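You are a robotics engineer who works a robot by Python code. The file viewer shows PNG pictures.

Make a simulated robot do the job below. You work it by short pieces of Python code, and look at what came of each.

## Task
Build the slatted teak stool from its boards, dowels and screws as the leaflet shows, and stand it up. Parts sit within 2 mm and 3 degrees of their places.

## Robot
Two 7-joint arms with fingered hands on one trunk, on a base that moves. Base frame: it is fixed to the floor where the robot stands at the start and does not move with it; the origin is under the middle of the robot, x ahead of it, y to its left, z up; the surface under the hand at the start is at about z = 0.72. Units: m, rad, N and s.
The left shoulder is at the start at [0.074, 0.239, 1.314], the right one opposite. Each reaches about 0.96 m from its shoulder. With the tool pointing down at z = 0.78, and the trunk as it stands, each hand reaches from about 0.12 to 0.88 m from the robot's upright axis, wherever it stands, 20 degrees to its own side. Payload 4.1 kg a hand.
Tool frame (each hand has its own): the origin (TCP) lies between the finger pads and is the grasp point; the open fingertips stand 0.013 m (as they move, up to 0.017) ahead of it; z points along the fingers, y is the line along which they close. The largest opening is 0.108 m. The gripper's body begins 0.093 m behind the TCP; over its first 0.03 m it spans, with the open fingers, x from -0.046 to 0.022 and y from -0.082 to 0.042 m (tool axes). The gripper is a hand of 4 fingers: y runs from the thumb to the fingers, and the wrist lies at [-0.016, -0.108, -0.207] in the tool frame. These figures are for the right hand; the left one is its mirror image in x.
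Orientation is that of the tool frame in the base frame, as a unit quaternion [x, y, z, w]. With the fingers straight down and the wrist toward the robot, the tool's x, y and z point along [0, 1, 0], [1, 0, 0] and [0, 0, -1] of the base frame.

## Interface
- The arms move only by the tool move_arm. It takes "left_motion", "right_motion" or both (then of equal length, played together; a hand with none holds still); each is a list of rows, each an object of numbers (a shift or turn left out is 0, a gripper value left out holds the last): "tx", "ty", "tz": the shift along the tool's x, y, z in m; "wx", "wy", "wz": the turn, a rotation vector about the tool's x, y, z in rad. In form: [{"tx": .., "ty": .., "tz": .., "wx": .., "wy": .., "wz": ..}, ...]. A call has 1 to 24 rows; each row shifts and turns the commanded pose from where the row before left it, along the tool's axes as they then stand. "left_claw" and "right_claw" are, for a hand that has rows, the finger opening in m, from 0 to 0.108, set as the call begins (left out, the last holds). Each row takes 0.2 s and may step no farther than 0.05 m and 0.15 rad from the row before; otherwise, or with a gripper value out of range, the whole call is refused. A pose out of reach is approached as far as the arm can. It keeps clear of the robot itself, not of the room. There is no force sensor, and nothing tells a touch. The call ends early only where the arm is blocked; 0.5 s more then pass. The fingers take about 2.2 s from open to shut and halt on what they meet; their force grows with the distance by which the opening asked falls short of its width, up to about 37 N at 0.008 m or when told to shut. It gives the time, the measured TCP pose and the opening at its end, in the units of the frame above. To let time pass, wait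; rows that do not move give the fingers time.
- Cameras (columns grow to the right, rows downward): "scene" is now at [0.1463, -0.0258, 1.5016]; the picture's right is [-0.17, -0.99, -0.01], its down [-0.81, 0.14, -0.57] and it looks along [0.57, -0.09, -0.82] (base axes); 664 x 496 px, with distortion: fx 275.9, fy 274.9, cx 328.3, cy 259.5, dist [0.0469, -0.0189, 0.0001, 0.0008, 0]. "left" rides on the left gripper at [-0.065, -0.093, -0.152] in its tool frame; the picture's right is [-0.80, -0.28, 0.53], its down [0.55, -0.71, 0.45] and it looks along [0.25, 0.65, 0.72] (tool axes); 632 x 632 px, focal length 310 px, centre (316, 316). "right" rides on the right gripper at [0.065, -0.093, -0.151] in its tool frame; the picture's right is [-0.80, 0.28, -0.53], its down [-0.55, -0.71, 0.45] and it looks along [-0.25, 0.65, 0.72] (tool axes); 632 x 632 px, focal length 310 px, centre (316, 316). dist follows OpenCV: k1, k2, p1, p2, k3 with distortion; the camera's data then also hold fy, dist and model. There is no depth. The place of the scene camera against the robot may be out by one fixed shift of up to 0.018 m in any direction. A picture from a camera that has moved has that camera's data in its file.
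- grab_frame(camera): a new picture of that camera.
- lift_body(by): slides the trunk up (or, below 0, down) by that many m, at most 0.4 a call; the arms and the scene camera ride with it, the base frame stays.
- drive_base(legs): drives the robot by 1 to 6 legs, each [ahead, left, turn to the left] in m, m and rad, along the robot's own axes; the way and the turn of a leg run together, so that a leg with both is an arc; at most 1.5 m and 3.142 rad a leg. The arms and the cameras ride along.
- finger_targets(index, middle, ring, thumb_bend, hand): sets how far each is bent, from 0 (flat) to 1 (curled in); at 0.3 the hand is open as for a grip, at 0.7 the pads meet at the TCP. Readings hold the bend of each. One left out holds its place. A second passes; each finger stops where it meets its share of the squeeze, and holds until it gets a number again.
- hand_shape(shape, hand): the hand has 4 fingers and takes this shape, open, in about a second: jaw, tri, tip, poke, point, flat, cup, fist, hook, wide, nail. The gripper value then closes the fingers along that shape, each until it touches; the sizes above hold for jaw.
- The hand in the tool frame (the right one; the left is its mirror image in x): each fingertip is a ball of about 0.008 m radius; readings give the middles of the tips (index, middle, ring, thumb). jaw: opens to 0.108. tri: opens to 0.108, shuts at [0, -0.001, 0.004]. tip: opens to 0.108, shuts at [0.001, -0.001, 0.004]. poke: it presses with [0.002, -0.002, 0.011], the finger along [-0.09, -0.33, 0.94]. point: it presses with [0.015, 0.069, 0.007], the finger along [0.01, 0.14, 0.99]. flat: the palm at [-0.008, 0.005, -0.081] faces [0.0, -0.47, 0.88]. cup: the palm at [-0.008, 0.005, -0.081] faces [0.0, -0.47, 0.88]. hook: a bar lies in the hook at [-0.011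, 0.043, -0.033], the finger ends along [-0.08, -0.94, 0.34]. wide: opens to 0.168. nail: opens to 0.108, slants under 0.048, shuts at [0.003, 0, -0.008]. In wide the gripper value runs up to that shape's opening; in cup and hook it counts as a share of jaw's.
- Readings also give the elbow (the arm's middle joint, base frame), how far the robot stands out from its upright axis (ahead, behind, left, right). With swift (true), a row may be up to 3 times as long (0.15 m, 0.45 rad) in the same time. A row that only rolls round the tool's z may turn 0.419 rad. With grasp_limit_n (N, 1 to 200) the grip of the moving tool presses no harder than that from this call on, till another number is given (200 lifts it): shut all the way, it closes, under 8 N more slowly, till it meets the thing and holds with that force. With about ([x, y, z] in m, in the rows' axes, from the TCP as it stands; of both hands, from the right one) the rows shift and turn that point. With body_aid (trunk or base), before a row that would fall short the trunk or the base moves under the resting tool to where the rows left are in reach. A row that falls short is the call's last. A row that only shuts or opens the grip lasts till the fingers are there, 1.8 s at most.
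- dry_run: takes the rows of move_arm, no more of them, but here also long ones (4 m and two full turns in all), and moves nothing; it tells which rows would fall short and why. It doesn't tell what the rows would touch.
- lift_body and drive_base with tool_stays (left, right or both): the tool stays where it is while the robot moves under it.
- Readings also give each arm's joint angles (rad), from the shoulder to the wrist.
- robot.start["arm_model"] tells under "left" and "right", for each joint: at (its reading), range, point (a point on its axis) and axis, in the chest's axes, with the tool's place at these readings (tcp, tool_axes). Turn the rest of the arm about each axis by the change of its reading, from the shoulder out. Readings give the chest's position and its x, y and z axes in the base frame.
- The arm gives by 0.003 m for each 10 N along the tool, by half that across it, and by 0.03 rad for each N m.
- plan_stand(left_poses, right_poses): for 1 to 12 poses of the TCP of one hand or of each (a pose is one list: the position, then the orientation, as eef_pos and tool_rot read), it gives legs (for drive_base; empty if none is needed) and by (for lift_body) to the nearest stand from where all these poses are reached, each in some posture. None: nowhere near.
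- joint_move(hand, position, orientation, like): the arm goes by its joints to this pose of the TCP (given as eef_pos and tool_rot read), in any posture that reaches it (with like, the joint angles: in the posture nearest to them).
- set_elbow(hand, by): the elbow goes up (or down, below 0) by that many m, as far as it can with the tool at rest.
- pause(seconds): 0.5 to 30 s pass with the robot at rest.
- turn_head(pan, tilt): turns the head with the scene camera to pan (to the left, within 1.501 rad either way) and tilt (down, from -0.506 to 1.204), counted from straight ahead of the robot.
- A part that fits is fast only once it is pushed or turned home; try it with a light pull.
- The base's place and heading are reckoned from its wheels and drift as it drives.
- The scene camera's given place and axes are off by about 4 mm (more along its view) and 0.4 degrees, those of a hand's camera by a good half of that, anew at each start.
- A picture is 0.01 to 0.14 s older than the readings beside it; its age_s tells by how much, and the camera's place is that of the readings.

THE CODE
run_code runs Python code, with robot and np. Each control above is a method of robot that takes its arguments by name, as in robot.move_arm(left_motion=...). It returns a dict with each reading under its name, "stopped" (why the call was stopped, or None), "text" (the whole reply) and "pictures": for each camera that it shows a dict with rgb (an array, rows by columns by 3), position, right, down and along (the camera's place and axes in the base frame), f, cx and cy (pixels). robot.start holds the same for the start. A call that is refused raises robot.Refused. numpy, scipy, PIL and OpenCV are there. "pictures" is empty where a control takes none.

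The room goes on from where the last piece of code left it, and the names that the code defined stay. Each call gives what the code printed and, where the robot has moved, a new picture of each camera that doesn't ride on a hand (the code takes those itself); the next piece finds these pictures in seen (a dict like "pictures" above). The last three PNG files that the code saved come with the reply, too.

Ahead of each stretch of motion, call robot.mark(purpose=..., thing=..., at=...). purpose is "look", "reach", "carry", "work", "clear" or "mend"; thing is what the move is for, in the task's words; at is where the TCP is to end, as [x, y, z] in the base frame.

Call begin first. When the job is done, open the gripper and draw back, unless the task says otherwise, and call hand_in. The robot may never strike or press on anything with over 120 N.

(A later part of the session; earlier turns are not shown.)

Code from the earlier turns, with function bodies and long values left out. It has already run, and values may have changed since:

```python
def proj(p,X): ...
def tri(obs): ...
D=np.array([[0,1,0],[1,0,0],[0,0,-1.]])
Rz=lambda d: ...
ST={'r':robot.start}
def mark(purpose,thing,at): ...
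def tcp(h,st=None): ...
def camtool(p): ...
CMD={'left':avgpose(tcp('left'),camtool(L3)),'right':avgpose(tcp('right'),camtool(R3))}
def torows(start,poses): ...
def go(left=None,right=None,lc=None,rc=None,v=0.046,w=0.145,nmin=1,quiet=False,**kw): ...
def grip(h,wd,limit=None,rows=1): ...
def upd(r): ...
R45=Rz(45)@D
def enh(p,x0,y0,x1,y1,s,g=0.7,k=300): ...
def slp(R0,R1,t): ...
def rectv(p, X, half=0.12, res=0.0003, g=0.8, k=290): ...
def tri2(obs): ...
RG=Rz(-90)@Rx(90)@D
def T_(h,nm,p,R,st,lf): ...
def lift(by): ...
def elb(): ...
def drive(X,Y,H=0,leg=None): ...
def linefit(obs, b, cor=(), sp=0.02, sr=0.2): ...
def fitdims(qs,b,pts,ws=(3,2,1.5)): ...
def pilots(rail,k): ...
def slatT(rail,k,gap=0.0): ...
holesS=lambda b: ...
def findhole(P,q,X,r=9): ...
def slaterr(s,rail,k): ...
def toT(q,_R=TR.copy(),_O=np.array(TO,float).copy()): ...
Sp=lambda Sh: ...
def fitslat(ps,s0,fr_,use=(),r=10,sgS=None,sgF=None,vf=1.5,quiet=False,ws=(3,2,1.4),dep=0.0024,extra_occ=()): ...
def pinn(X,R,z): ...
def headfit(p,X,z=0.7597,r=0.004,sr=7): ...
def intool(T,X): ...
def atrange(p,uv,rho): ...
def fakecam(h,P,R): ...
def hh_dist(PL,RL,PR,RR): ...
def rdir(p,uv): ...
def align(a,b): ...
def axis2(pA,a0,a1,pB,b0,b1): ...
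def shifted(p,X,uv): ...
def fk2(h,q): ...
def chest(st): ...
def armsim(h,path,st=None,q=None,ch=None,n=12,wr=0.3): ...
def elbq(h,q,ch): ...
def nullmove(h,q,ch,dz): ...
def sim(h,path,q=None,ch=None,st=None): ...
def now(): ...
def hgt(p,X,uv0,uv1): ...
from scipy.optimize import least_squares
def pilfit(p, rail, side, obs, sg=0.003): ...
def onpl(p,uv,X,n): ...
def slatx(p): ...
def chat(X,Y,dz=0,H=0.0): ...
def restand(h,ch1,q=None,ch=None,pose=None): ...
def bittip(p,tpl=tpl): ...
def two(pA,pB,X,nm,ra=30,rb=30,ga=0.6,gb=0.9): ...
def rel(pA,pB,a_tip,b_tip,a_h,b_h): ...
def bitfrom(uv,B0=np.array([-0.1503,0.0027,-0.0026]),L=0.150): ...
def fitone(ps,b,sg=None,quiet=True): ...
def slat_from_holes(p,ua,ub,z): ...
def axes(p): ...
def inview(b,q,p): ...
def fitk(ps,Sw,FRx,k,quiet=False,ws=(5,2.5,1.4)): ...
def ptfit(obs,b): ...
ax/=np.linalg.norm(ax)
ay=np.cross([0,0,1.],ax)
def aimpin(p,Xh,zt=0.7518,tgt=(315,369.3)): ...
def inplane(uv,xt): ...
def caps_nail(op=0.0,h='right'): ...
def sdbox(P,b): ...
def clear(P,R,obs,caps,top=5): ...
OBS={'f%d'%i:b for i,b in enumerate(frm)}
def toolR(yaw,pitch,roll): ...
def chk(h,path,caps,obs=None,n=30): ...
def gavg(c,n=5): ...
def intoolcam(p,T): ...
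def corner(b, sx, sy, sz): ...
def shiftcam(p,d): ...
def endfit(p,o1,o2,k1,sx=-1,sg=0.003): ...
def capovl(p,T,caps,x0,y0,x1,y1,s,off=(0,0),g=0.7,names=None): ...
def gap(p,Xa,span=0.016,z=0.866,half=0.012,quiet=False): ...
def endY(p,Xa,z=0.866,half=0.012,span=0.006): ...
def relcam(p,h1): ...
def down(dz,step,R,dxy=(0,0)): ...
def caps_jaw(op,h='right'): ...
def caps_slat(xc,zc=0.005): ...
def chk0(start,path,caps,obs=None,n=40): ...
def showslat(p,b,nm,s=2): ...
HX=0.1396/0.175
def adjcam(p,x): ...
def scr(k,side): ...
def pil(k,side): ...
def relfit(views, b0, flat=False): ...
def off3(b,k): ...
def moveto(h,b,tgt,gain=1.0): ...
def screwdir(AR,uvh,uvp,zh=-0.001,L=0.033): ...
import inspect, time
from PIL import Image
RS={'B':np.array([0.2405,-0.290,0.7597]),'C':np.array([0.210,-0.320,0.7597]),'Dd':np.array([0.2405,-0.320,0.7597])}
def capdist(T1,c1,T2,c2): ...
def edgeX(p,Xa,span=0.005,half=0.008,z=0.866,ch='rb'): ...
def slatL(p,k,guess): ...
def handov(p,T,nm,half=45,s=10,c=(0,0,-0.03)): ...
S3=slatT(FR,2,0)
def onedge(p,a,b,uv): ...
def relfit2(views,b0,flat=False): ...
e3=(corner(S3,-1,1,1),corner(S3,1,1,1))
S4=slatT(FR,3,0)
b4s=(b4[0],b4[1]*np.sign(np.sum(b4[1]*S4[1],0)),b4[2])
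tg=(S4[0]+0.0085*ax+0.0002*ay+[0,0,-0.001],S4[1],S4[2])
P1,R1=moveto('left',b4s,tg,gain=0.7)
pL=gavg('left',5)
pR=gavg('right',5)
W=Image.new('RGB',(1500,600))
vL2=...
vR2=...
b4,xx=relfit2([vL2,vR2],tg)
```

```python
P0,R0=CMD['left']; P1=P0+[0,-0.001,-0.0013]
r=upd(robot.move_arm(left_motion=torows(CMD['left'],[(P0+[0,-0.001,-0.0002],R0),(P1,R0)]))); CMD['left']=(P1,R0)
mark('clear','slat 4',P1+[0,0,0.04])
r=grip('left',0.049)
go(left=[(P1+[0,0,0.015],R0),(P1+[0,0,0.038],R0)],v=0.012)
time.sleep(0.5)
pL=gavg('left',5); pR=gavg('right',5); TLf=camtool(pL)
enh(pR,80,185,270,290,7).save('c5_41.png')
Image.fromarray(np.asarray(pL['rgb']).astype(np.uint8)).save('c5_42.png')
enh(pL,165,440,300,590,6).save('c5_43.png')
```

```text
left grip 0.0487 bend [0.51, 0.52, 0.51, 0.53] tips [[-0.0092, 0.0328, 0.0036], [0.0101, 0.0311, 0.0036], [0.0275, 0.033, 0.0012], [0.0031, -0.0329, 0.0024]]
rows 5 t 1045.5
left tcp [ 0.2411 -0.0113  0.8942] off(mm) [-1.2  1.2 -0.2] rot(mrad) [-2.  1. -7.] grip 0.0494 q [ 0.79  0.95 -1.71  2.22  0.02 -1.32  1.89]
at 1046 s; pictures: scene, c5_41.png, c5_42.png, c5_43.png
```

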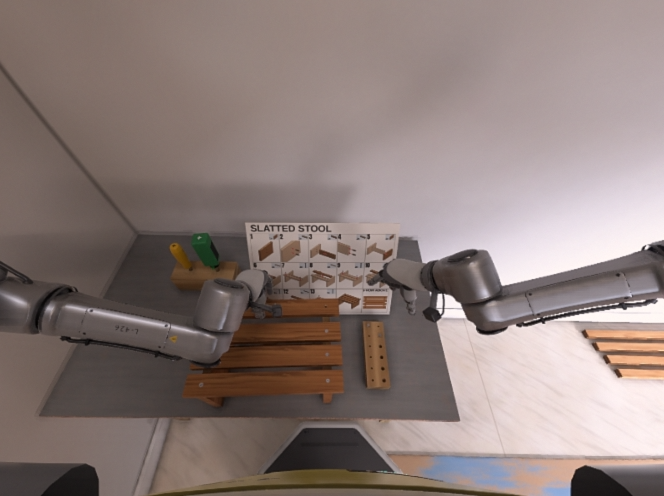

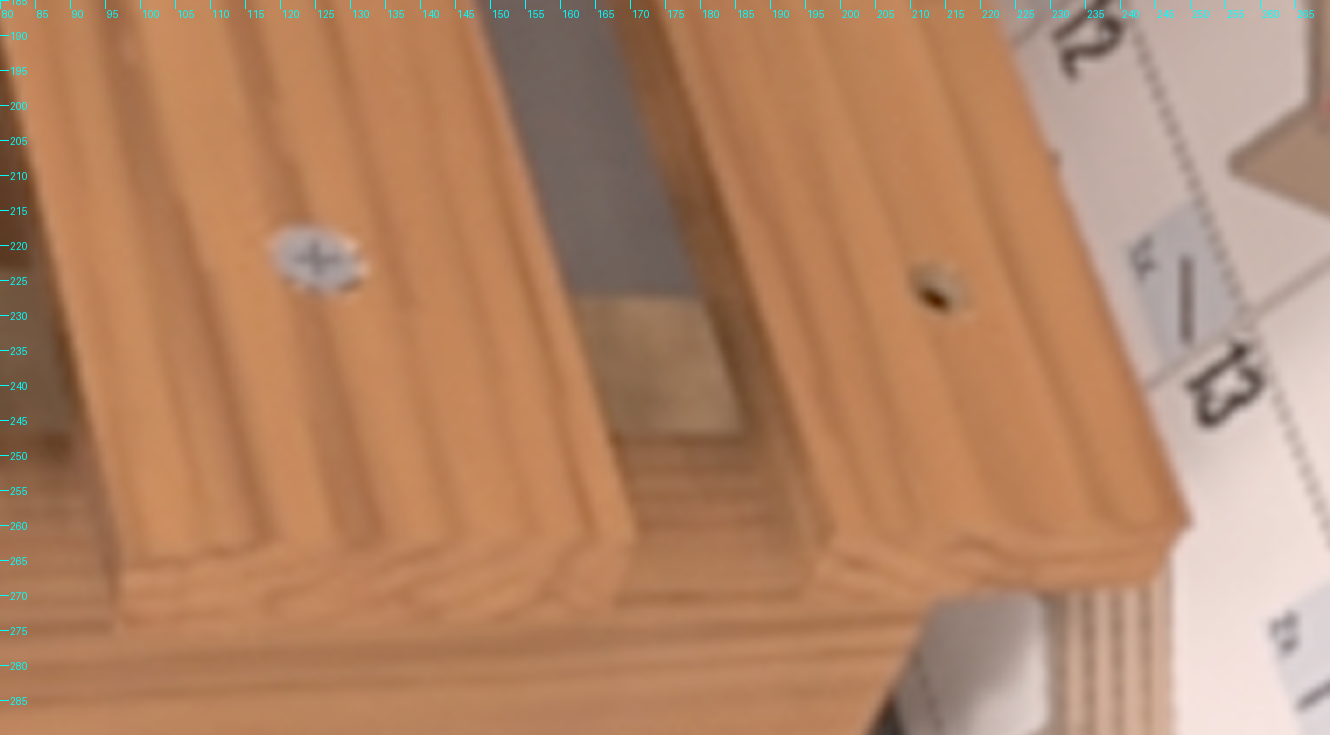

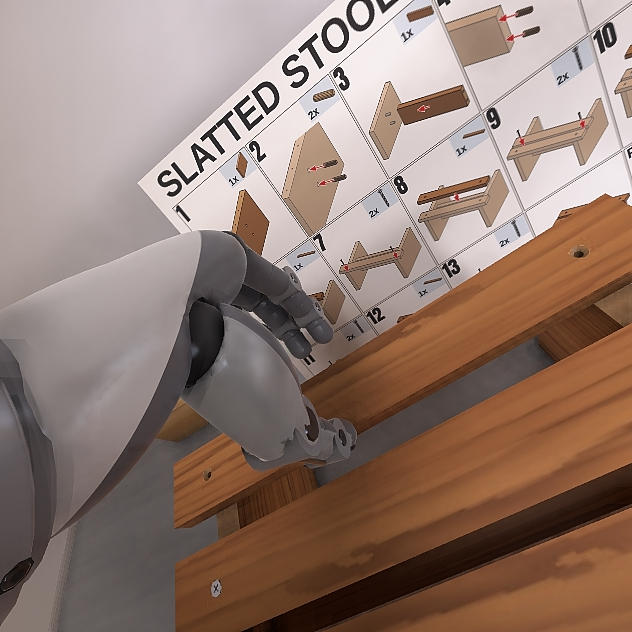

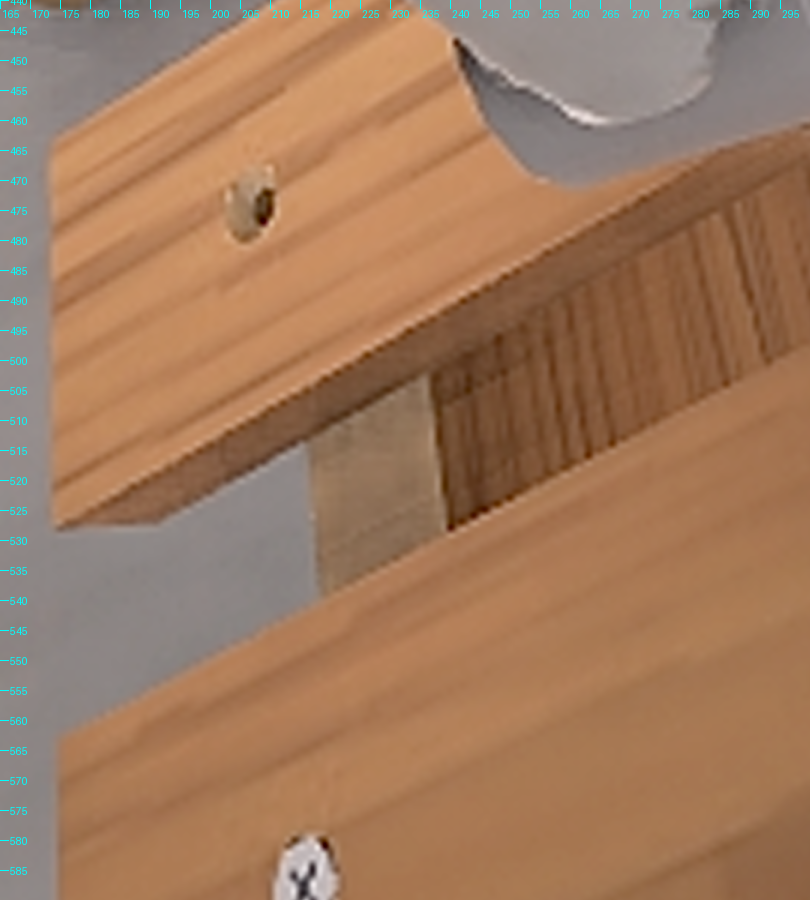

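```python
OBS['s4']=(S4[0]+0.0095*ax,S4[1],S4[2])
for k in ['B','C']:
    hh,uv,sc=headfit(pR,RS[k],sr=8); print(k,hh,uv,sc)
PCH=np.array([0.0015,0.0028,-0.0033])
for k in ['B','C']:
    Xh=RS[k]; OBk={n:b for n,b in OBS.items() if n!=k}
    for yaw in (25,45,55):
        R=Rz(yaw)@D; P=Xh-R@PCH
        print(k,yaw,clear(P,R,{n:b for n,b in OBk.items() if n!='rack'},caps_nail(0.018),3))
R55=Rz(55)@D
Xh=RS['C']+[-0.002,-0.001,0]; Ph=Xh-R55@PCH+[0,0,0.008]
path=[(np.array([0.22,-0.325,0.84]),slp(R45,R55,0.6)),(Ph+[0,0,0.02],R55),(Ph,R55)]
chk('right',path,caps_nail(0.05),{n:b for n,b in OBS.items() if n not in('C','B','rack')}); sim('right',path,st=now())
```

```text
B [ 0.2381 -0.2922  0.7597] [209.8711 398.7165] 0.1679921
C [ 0.2074 -0.3234  0.7597] [185.6657 440.9344] 0.19647042
B 25 [(6.3, 'th2', 'C'), (8.5, 'th1', 'C'), (22.6, 'rng3', 'leaf')]
B 45 [(-2.0, 'th2', 'C'), (0.3, 'th1', 'C'), (20.6, 'rng3', 'leaf')]
B 55 [(-2.0, 'th2', 'C'), (0.2, 'th1', 'C'), (21.2, 'rng3', 'leaf')]
C 25 [(-0.3, 'idx1', 'B'), (-0.3, 'idx2', 'B'), (19.0, 'idx3', 'B')]
C 45 [(2.5, 'idx1', 'B'), (2.5, 'idx2', 'B'), (11.2, 'mid3', 'B')]
C 55 [(7.1, 'idx1', 'B'), (7.1, 'idx2', 'B'), (7.8, 'mid3', 'B')]
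[((42.4, 'idx1', 'table'), np.float64(1.0)), ((48.1, 'idx1', 'table'), np.float64(0.97)), ((53.9, 'idx1', 'table'), np.float64(0.93)), ((55.5, 'idx3', 's4'), np.float64(0.69)), ((55.6, 'idx3', 's4'), np.float64(0.72)), ((55.8, 'idx3', 's4'), np.float64(0.66))]
  [ 0.22  -0.325  0.84 ] [ 0.83  1.   -1.84  1.94 -0.15 -0.45  1.34] elb [ 0.092 -0.673  1.252] wr [ 0.16 -0.42  1.05] mg 0.57 j4
  [ 0.208 -0.324  0.784] [ 0.72  0.93 -1.79  1.78 -0.24 -0.34  1.31] elb [ 0.078 -0.662  1.209] wr [ 0.16 -0.42  0.99] mg 0.73 j4
  [ 0.208 -0.324  0.764] [ 0.68  0.89 -1.77  1.72 -0.27 -0.31  1.31] elb [ 0.071 -0.657  1.192] wr [ 0.16 -0.42  0.97] mg 0.80 j4
at 1046 s; pictures: none, as the robot has not moved
```

```python
mark('reach','screw for slat 4',Ph)
go(right=path,rc=0.018,v=0.018)
print(ST['r']['right_grip_width'])
time.sleep(0.4)
pR=gavg('right',5)
enh(pR,260,320,360,420,8).save('c5_44.png')
T=camtool(pR)
hh,uv,sc=headfit(pR,Xh,sr=7); print(hh,uv,sc,np.round(intool(T,hh)*1000,1))
print(headfit(pR,RS['B']+[-0.002,-0.001,0],sr=7))
```

```text
rows 11 t 1048.2
right tcp [ 0.2068 -0.3245  0.765 ] off(mm) [-0.8 -0.3  0.6] rot(mrad) [-1.  6.  8.] grip 0.0169 q [ 0.67  0.89 -1.77  1.74 -0.26 -0.34  1.29]
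0.0169
[ 0.2081 -0.3235  0.7597] [309.1486 379.4513] 0.080251366 [-0.8  2.   4.8]
(array([ 0.2395, -0.2964,  0.7597]), array([338.2008, 338.8567]), np.float32(0.043959048))
at 1048 s; pictures: scene, c5_44.png
```

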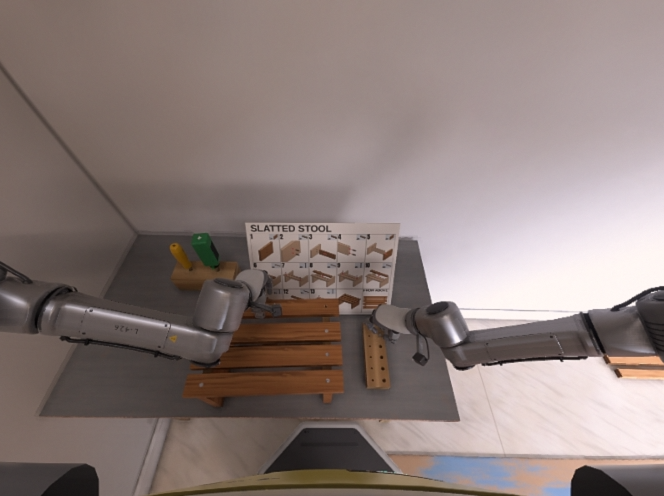

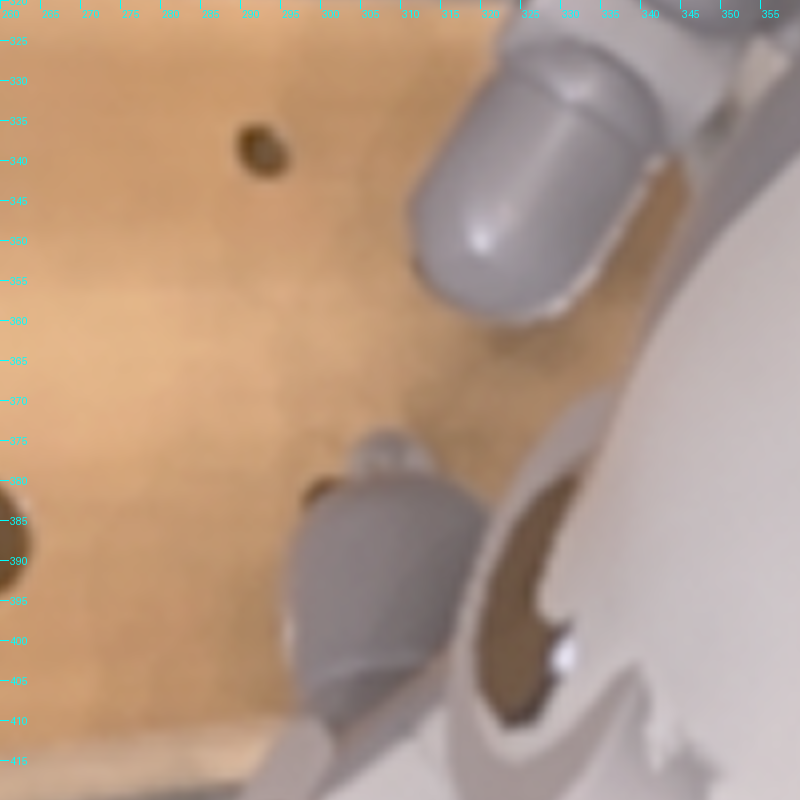

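```python
dW=T[1]@(intool(T,hh)-PCH-[0,0.0005,0]); print(dW)
P0=CMD['right'][0].copy()
pts=[(P0+dW*[1,1,0.45],R55),(P0+dW*[1,1,0.8],R55),(P0+dW,R55)]
r=upd(robot.move_arm(right_motion=torows(CMD['right'],pts))); CMD['right']=pts[-1]
print(r.get('stopped'),np.round((tcp('right')[0]-CMD['right'][0])*1000,1))
time.sleep(0.4)
pR=gavg('right',5)
enh(pR,270,330,350,410,10).save('c5_45.png')
T=camtool(pR)
hh,uv,sc=headfit(pR,hh,sr=5); print(hh,uv,sc,np.round(intool(T,hh)*1000,1))
```

```text
[ 0.0011 -0.0024 -0.0081]
None [-2.5 -1.3  1.2]
[ 0.209  -0.3236  0.7597] [314.3506 371.3723] 0.17247355 [ 1.   4.  -2.8]
at 1049 s; pictures: scene, c5_45.png
```

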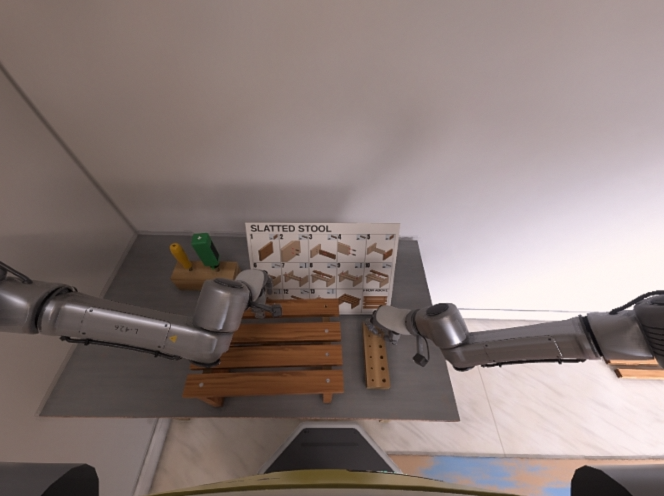

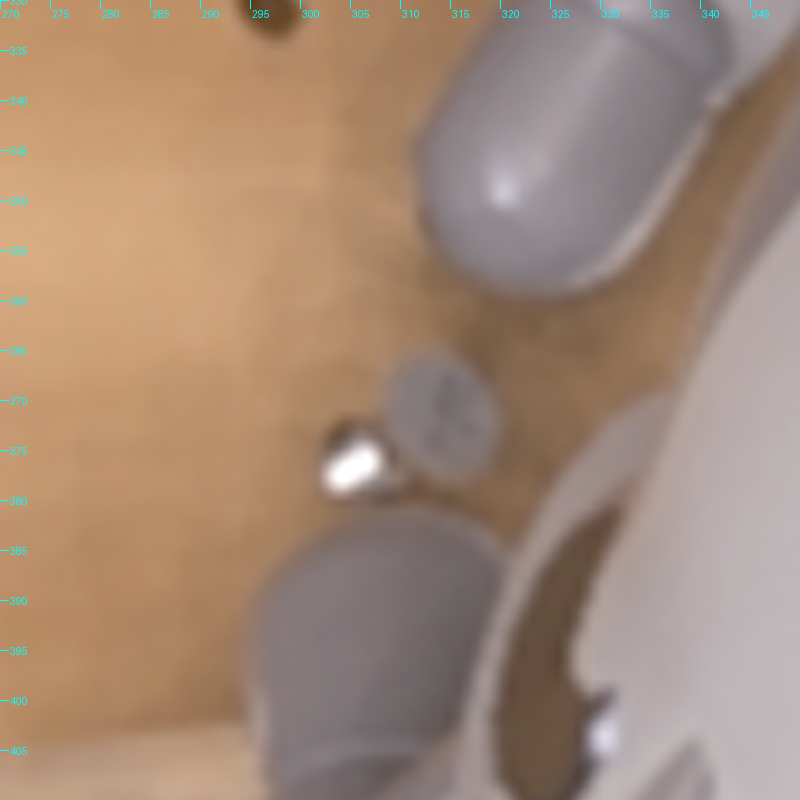

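```python
r=grip('right',0.0,limit=5); upd(robot.pause(seconds=0.5)); time.sleep(0.3)
pR=gavg('right',4)
enh(pR,270,330,350,410,10).save('c5_46.png')
print(ST['r']['right_grip_width'],ST['r']['right_fingertips'])
```

```text
right grip 0.0016 bend [0.74, 0.96, 0.98, 0.3] tips [[0.0027, 0.0086, -0.008], [-0.008, -0.0041, -0.0572], [-0.0267, -0.0065, -0.0653], [0.002, -0.0081, -0.0089]]
0.0019 [[0.0027, 0.0086, -0.008], [-0.0091, -0.0029, -0.0603], [-0.0269, -0.0054, -0.0694], [0.002, -0.0081, -0.0089]]
at 1051 s; pictures: scene, c5_46.png
```

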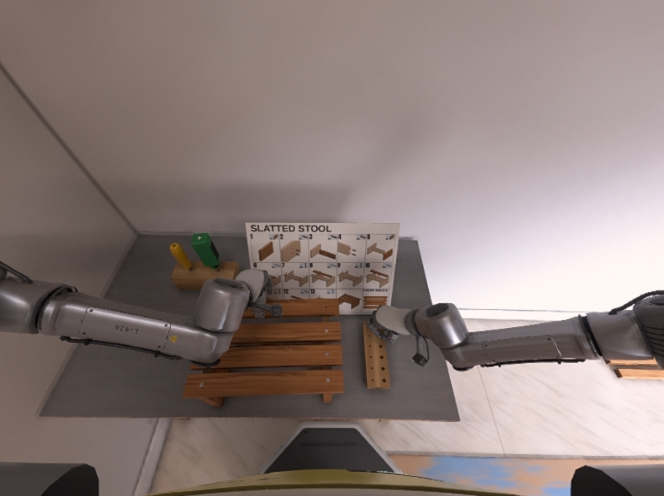

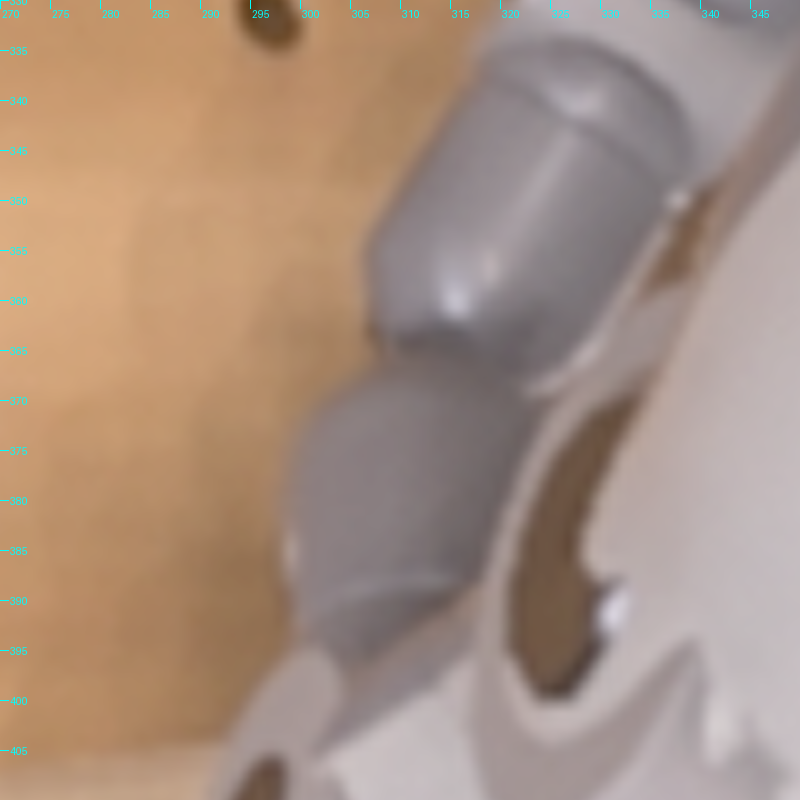

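```python
P0=CMD['right'][0].copy()
mark('carry','screw for slat 4',P0+[0,0,0.04])
pts=[(P0+[0,0,0.008*i],R55) for i in range(1,6)]
r=upd(robot.move_arm(right_motion=torows(CMD['right'],pts))); CMD['right']=pts[-1]
print(r.get('stopped'),r['right_grip_width'],r['right_fingertips'])
time.sleep(0.4)
pR=gavg('right',4)
enh(pR,250,330,350,430,8).save('c5_47.png')
```

```text
None 0.0002 [[0.0037, 0.008, -0.0061], [-0.0083, -0.0023, -0.0592], [-0.0266, -0.006, -0.0668], [0.0014, -0.0072, -0.0087]]
at 1053 s; pictures: scene, c5_47.png
```

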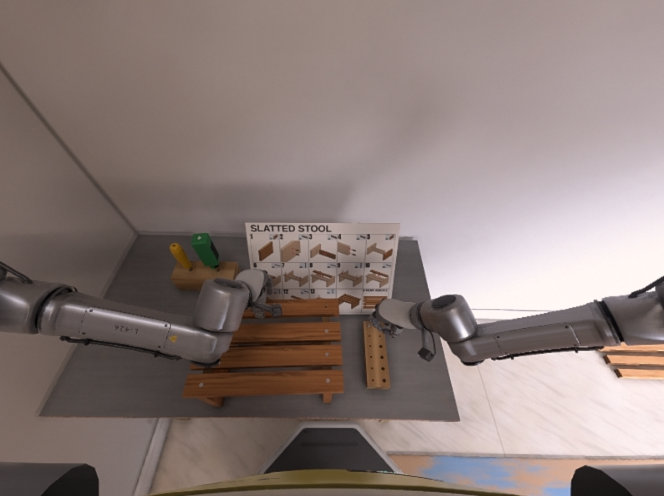

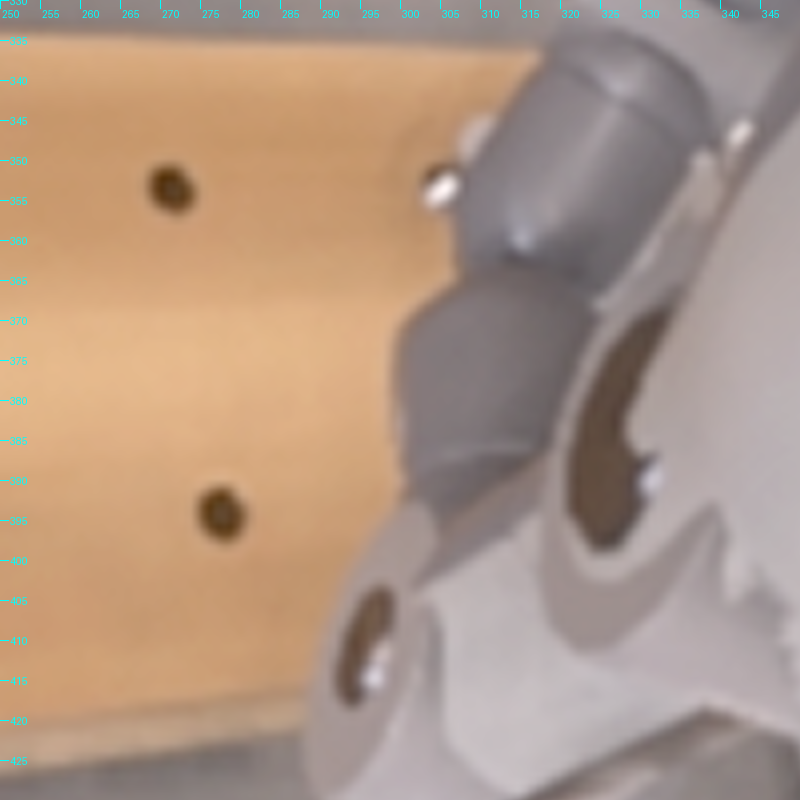

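```python
hR4=scr(3,'R')+0.0095*ax; hL4=scr(3,'L')+0.0095*ax; print(hR4,hL4)
dT=np.array([-0.47,-0.29,0.83]); dT/=np.linalg.norm(dT); hdT=np.array([-0.0005,0.0015,-0.001]); ptT=hdT+0.035*dT
def Rfor(yaw,d=None): 
    R0=Rz(yaw)@D; return align(R0@(dT if d is None else d),np.array([0,0,-1.]))@R0
for yaw in (50,30,10):
    R=Rfor(yaw); P=hR4+[0,0,0.01]-R@ptT
    print(yaw,clear(P-[0,0,0.029],R,OBS,caps_nail(0),3)); sim('right',[(np.array([0.22,-0.28,0.9]),slp(R55,R,0.5)),(P,R)],st=now())
RV=Rz(-20)@RG
for s_ in (0,0.15,0.3,0.45,0.6):
  for Pl_ in (np.array([0.25,0.0,0.92]),np.array([0.28,-0.02,0.95])):
    R=slp(CMD['left'][1],RV,s_); q=fakecam('left',Pl_,R); v=hR4-q['position']
    print(s_,Pl_,np.round(q['position'],3),'el',round(np.degrees(np.arcsin(-v[2]/np.linalg.norm(v)))),'d',round(np.linalg.norm(v),3),np.round(proj(q,hR4)),np.round(proj(q,hR4+[0,0,0.06])),clear(Pl_,R,OBS,caps_jaw(0.049,'left'),1))
```

```text
[ 0.2435 -0.164   0.866 ] [0.2328 0.115  0.8669]
50 [(9.3, 'th2', 's4'), (11.3, 'th1', 's4'), (15.5, 'idx1', 's4')]
  [ 0.22 -0.28  0.9 ] [ 0.79  1.05 -1.69  1.96 -0.13 -0.17  1.42] elb [ 0.077 -0.688  1.259] wr [ 0.19 -0.43  1.08] mg 0.55 j4
  [ 0.242 -0.164  0.91 ] [ 0.68  0.81 -1.49  1.8  -0.06 -0.05  1.47] elb [ 0.087 -0.632  1.18 ] wr [ 0.22 -0.36  1.04] mg 0.71 j4
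30 [(11.3, 'th1', 's4'), (11.3, 'th2', 's4'), (11.9, 'th2', 's3')]
  [ 0.22 -0.28  0.9 ] [ 0.65  1.05 -1.56  2.02 -0.22 -0.34  1.51] elb [ 0.047 -0.697  1.231] wr [ 0.16 -0.42  1.07] mg 0.49 j4
  [ 0.242 -0.164  0.91 ] [ 0.44  0.74 -1.31  1.91 -0.3  -0.41  1.66] elb [ 0.022 -0.632  1.12 ] wr [ 0.15 -0.33  1.04] mg 0.60 j4
10 [(10.8, 'th2', 's3'), (11.3, 'th1', 's4'), (12.4, 'th2', 's4')]
  [ 0.22 -0.28  0.9 ] [ 0.54  1.02 -1.48  2.06 -0.31 -0.53  1.59] elb [ 0.023 -0.697  1.204] wr [ 0.13 -0.41  1.07] mg 0.45 j4
  [ 0.242 -0.163  0.91 ] [ 0.32  0.63 -1.27  1.96 -0.51 -0.79  1.84] elb [-0.016 -0.604  1.076] wr [ 0.1  -0.29  1.04] mg 0.55 j4
0 [0.25 0.   0.92] [ 0.161 -0.061  1.075] el 58 d 0.247 [600. 286.] [623. 215.] [(40.9, 'th1', 's4')]
0 [ 0.28 -0.02  0.95] [ 0.191 -0.081  1.105] el 68 d 0.258 [600. 362.] [622. 317.] [(70.9, 'th1', 's4')]
0.15 [0.25 0.   0.92] [ 0.116 -0.058  1.04 ] el 47 d 0.24 [576. 227.] [546. 146.] [(34.2, 'th1', 's4')]
0.15 [ 0.28 -0.02  0.95] [ 0.146 -0.078  1.07 ] el 58 d 0.242 [613. 302.] [590. 234.] [(64.2, 'th1', 's4')]
0.3 [0.25 0.   0.92] [ 0.083 -0.041  0.998] el 33 d 0.242 [528. 183.] [459. 120.] [(29.7, 'th1', 's4')]
0.3 [ 0.28 -0.02  0.95] [ 0.113 -0.061  1.028] el 44 d 0.233 [593. 236.] [524. 172.] [(59.7, 'th1', 's4')]
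0.45 [0.25 0.   0.92] [ 0.064 -0.011  0.954] el 21 d 0.252 [471. 164.] [388. 131.] [(27.7, 'th1', 's4')]
0.45 [ 0.28 -0.02  0.95] [ 0.094 -0.031  0.984] el 31 d 0.232 [543. 183.] [448. 145.] [(57.8, 'th1', 's4')]
0.6 [0.25 0.   0.92] [0.063 0.028 0.914] el 10 d 0.268 [419. 168.] [339. 162.] [(28.7, 'th1', 's4')]
0.6 [ 0.28 -0.02  0.95] [0.093 0.008 0.944] el 19 d 0.242 [481. 157.] [384. 151.] [(59.6, 'th1', 's4')]
at 1053 s; pictures: none, as the robot has not moved
```

```python
RLv=slp(CMD['left'][1],RV,0.45); PLv=np.array([0.28,-0.01,0.95])
pathL=[(CMD['left'][0]+[0.005,0,0.02],slp(CMD['left'][1],RLv,0.1)),(np.array([0.265,-0.01,0.94]),slp(CMD['left'][1],RLv,0.6)),(PLv,RLv)]
Ra=Rfor(50); Pa=hR4+[0,0,0.022]-Ra@ptT
pathR=[(np.array([0.212,-0.322,0.85]),slp(R55,Ra,0.1)),(np.array([0.225,-0.27,0.92]),slp(R55,Ra,0.5)),(Pa+[0,-0.03,0.004],slp(R55,Ra,0.95)),(Pa,Ra)]
capsS=caps_nail(0)+[('scr',hdT,ptT,0.008)]
chk('right',pathR,capsS,{n:b for n,b in OBS.items() if n not in('C',)},n=50); chk('left',pathL,caps_jaw(0.049,'left'),OBS)
sim('left',pathL,st=now())
print(capdist((Pa,Ra),capsS,(PLv,RLv),caps_jaw(0.049,'left')),capdist((Pa,Rfor(10)),capsS,(PLv,RLv),caps_jaw(0.049,'left')))
mark('carry','screw for slat 4',Pa)
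go(left=pathL,right=pathR,v=0.03,w=0.11)
time.sleep(0.5)
pR=gavg('right',5); pL=gavg('left',6); T=camtool(pR)
print(ST['r']['right_fingertips'])
Image.fromarray(np.asarray(pL['rgb']).astype(np.uint8)).save('c5_48.png')
two(pR,pL,hR4+[0,0,0.028],'c5_49.png',ra=45,rb=60)
```

```text
[((11.6, 'scr', 'rack'), np.float64(0.0)), ((14.0, 'scr', 's4'), np.float64(1.0)), ((15.0, 'scr', 's4'), np.float64(0.98)), ((16.0, 'scr', 's4'), np.float64(0.96)), ((16.8, 'scr', 'rack'), np.float64(0.02)), ((16.9, 'scr', 's4'), np.float64(0.94))]
[((15.8, 'th1', 's4'), np.float64(0.0)), ((22.8, 'th1', 's4'), np.float64(0.03)), ((29.3, 'th1', 's4'), np.float64(0.07)), ((33.4, 'th1', 's4'), np.float64(0.1)), ((35.7, 'th1', 's4'), np.float64(0.14)), ((37.8, 'th1', 's4'), np.float64(0.17))]
  [ 0.247 -0.013  0.914] [ 0.84  0.93 -1.72  2.24  0.01 -1.38  1.83] elb [0.109 0.325 1.216] wr [0.13 0.01 1.12] mg 0.27 j4
  [ 0.265 -0.01   0.94 ] [ 0.89  0.93 -1.89  2.2  -0.41 -1.39  1.62] elb [0.116 0.321 1.223] wr [0.09 0.01 1.1 ] mg 0.31 j4
  [ 0.28 -0.01  0.95] [ 0.93  0.94 -2.02  2.09 -0.75 -1.32  1.51] elb [0.121 0.321 1.231] wr [0.08 0.04 1.06] mg 0.43 j4
(0.0684, 'idx3', 'f2') (0.0877, 'idx3', 'f2')
rows 12 t 1055.7
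left tcp [ 0.2777 -0.0088  0.9499] off(mm) [-2.3  1.2 -0.1] rot(mrad) [ 5. -1. -7.] grip 0.0493 q [ 0.86  0.97 -1.97  2.1  -0.8  -1.29  1.48]
right tcp [ 0.2404 -0.1642  0.9229] off(mm) [-1.6 -0.   0.9] rot(mrad) [-1.  2. 11.] grip 0.0 q [ 0.7   0.82 -1.5   1.87 -0.04 -0.11  1.45]
[[0.0037, 0.008, -0.0061], [-0.0094, -0.0038, -0.0575], [-0.0279, -0.0061, -0.0663], [0.0014, -0.0072, -0.0087]]
at 1056 s; pictures: scene, c5_48.png, c5_49.png
```

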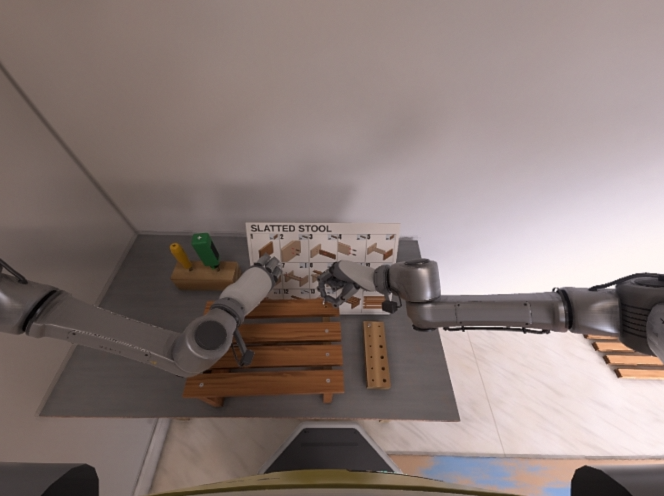

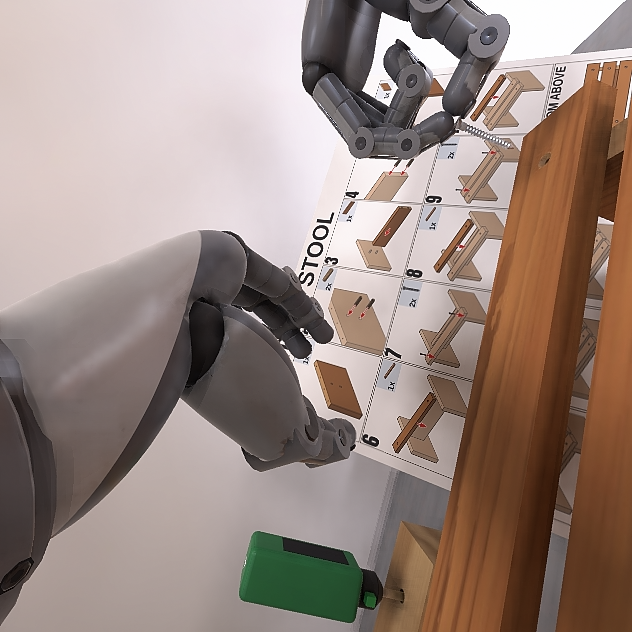

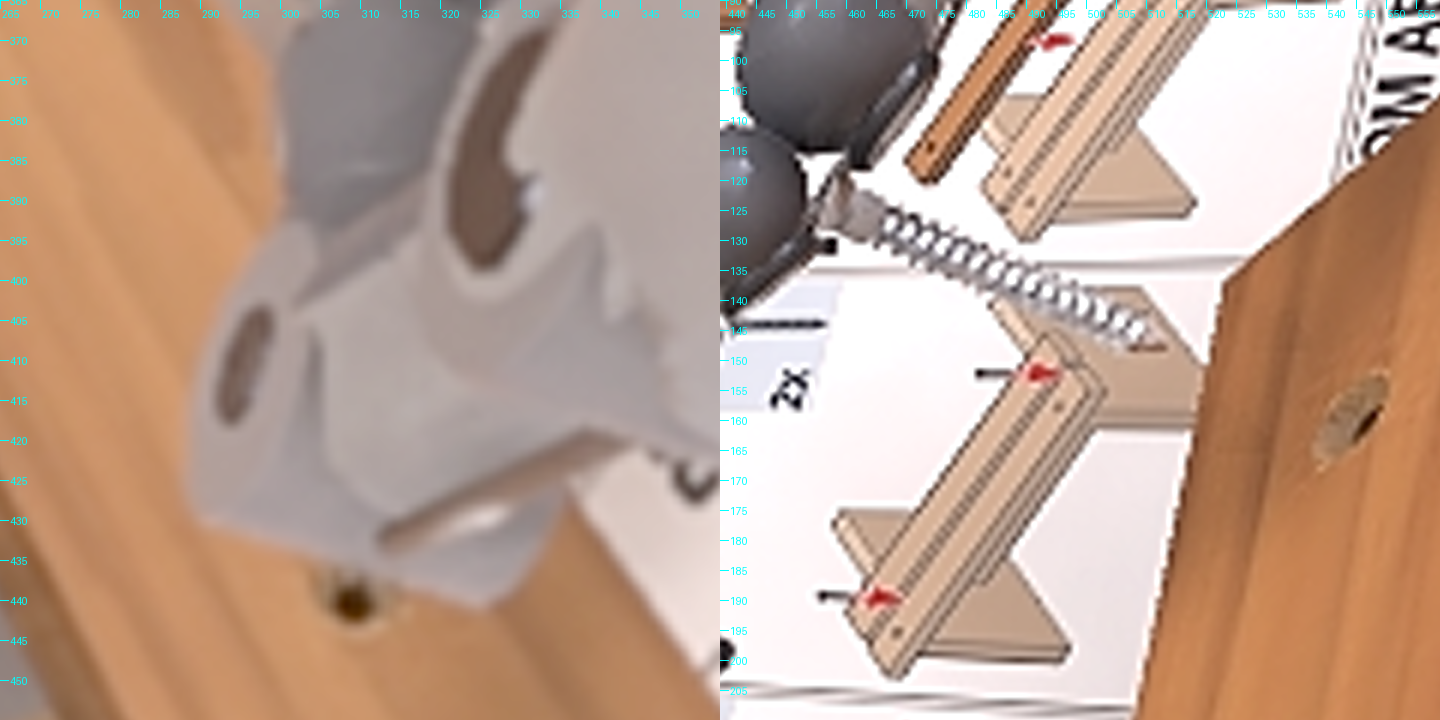

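```python
Hh,res=tri([(pL,(544.2,159.7)),(pR,(309.7,438.5))]); print('hole',Hh,res)
def scrfit(views,h0,d0,sg=0.0025):
    # views: [(camInTool,uvhead,uvpoint)]
    e1=np.cross(d0,[0,1,0]); e1/=np.linalg.norm(e1); e2=np.cross(d0,e1); n=len(views)
    def mk(x):
        d=d0+x[3]*e1+x[4]*e2; return h0+x[:3],d/np.linalg.norm(d)
    def f(x):
        h,d=mk(x); r=[]
        for i,(A,uh,up) in enumerate(views):
            q=shiftcam(A,x[5+3*i:8+3*i]+x[5+3*n:8+3*n])
            r+=list((proj(q,h)-uh)/0.6)+list((proj(q,h+0.035*d)-up)/0.5)
        return np.r_[r,x[:3]/0.0015,x[3:5]/0.3,x[5:5+3*n]/0.0012,x[5+3*n:]/sg]
    s_=least_squares(f,np.zeros(8+3*n),x_scale=1e-3); h,d=mk(s_.x)
    C=np.linalg.inv(s_.jac.T@s_.jac); print('res',np.round(s_.fun[:4*n],1),'shift',np.round(s_.x[5:]*1000,1),'sd dir deg',np.round(np.degrees(np.sqrt(np.diag(C)[3:5])),1))
    return h,d,s_.x
V1=(intoolcam(pL,T),np.array([457.5,123.5]),np.array([513.7,148.]))
h,d,xx=scrfit([V1],hdT,dT); print(h,d,T[1]@d)
Rb=Rfor(12,d); Pb_=hR4+[0,0,0.007]-Rb@(h+0.035*d); print(Pb_)
sim('right',[(Pb_,Rb)],st=now()); print(clear(Pb_-[0,0,0.026],Rb,OBS,caps_nail(0),3))
```

```text
hole [ 0.2442 -0.1678  0.8663] [array([-3.4,  1.6]), array([-1.4,  2.1])]
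res [-0.  0. -0. -0.] shift [-0.   0.3 -0.  -0.2  1.2 -0. ] sd dir deg [2.8 0.6]
[-0.0004  0.0011 -0.001 ] [-0.4205 -0.2696  0.8663] [-0.029   0.0568 -0.998 ]
[ 0.2426 -0.1633  0.907 ]
  [ 0.243 -0.163  0.907] [ 0.27  0.59 -1.19  1.98 -0.39 -0.81  1.61] elb [-0.031 -0.593  1.063] wr [ 0.11 -0.29  1.05] mg 0.53 j4
[(11.7, 'th1', 's4'), (11.7, 'th2', 's3'), (12.8, 'th2', 's4')]
at 1056 s; pictures: none, as the robot has not moved
```

```python
hdT=h; dT=d; ptT=h+0.035*d
Pb_=Pb_+[0.001,-0.002,0]
go(right=[(Pb_,Rb)],v=0.01,w=0.12)
time.sleep(0.5)
pR=gavg('right',5); pL=gavg('left',6); T=camtool(pR)
enh(pL,465,110,565,185,12).save('c5_50.png')
Image.fromarray(np.asarray(pR['rgb']).astype(np.uint8)).save('c5_51.png')
print(proj(pL,T[0]+T[1]@hdT),proj(pL,T[0]+T[1]@ptT))
```

```text
rows 7 t 1057.5
right tcp [ 0.2406 -0.1665  0.909 ] off(mm) [-2.9 -1.2  2. ] rot(mrad) [2. 2. 9.] grip 0.0 q [ 0.29  0.6  -1.24  2.   -0.42 -0.84  1.66]
[479.0134 134.1069] [533.4041 156.1635]
at 1057 s; pictures: scene, c5_50.png, c5_51.png
```

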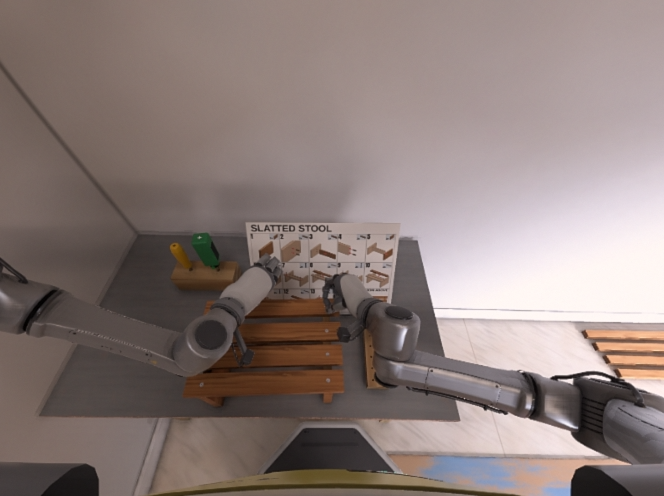

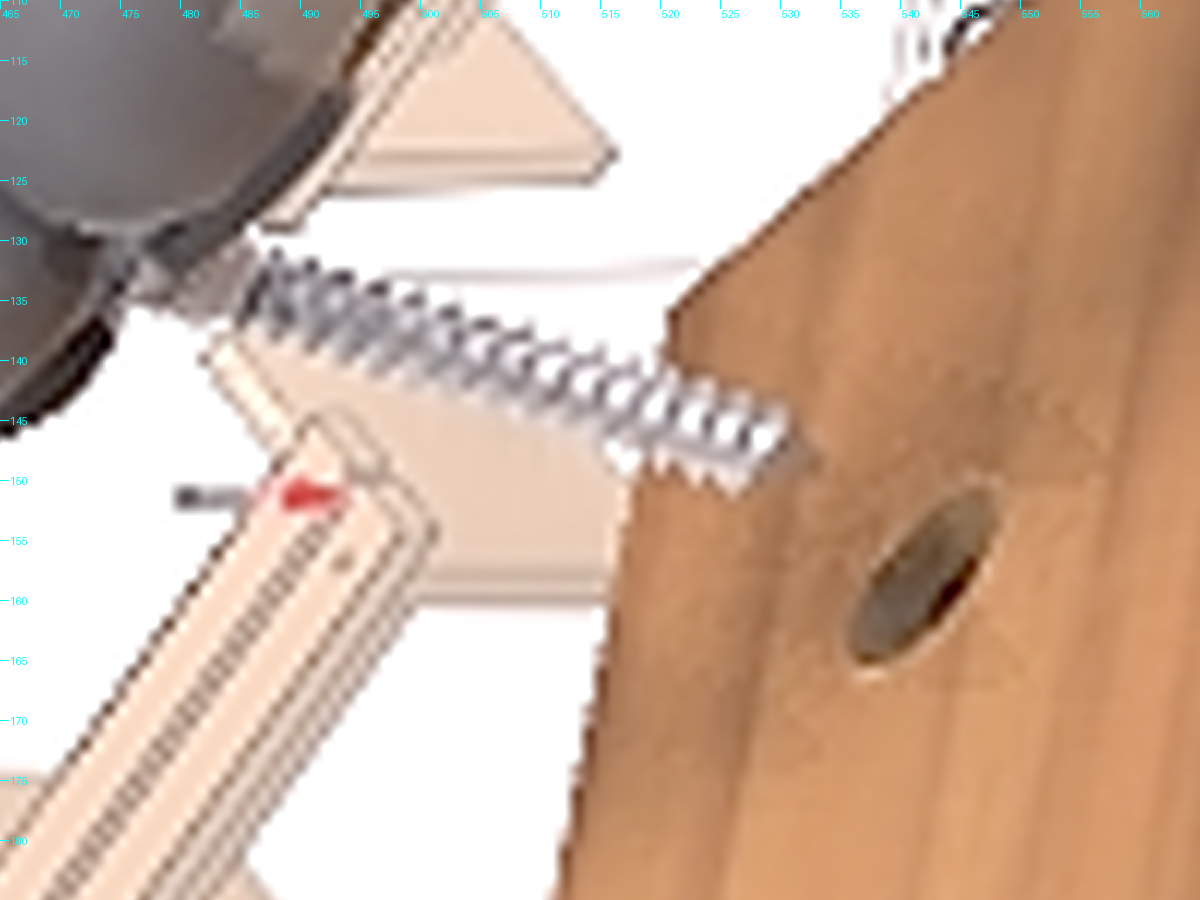

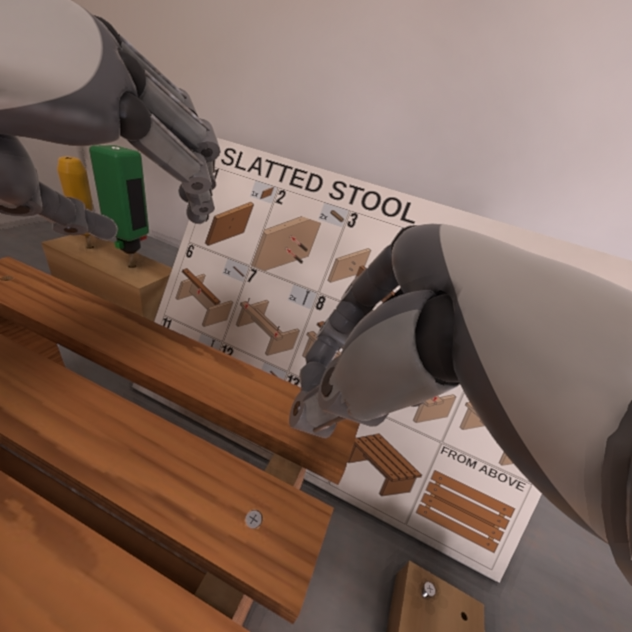

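```python
import inspect
pL=gavg('left',6); pR=gavg('right',3); T=camtool(pR)
enh(pL,455,110,565,190,12,0.7).save('c6_1.png')
Image.fromarray(pL['rgb']).save('c6_2.png')
Image.fromarray(pR['rgb']).save('c6_3.png')
print(T)
```

```text
(array([ 0.2402, -0.1656,  0.908 ]), array([[-0.2533,  0.9523,  0.1702],
       [ 0.8705,  0.1476,  0.4695],
       [ 0.422 ,  0.267 , -0.8664]]))
at 1057 s; pictures: c6_1.png, c6_2.png, c6_3.png
```

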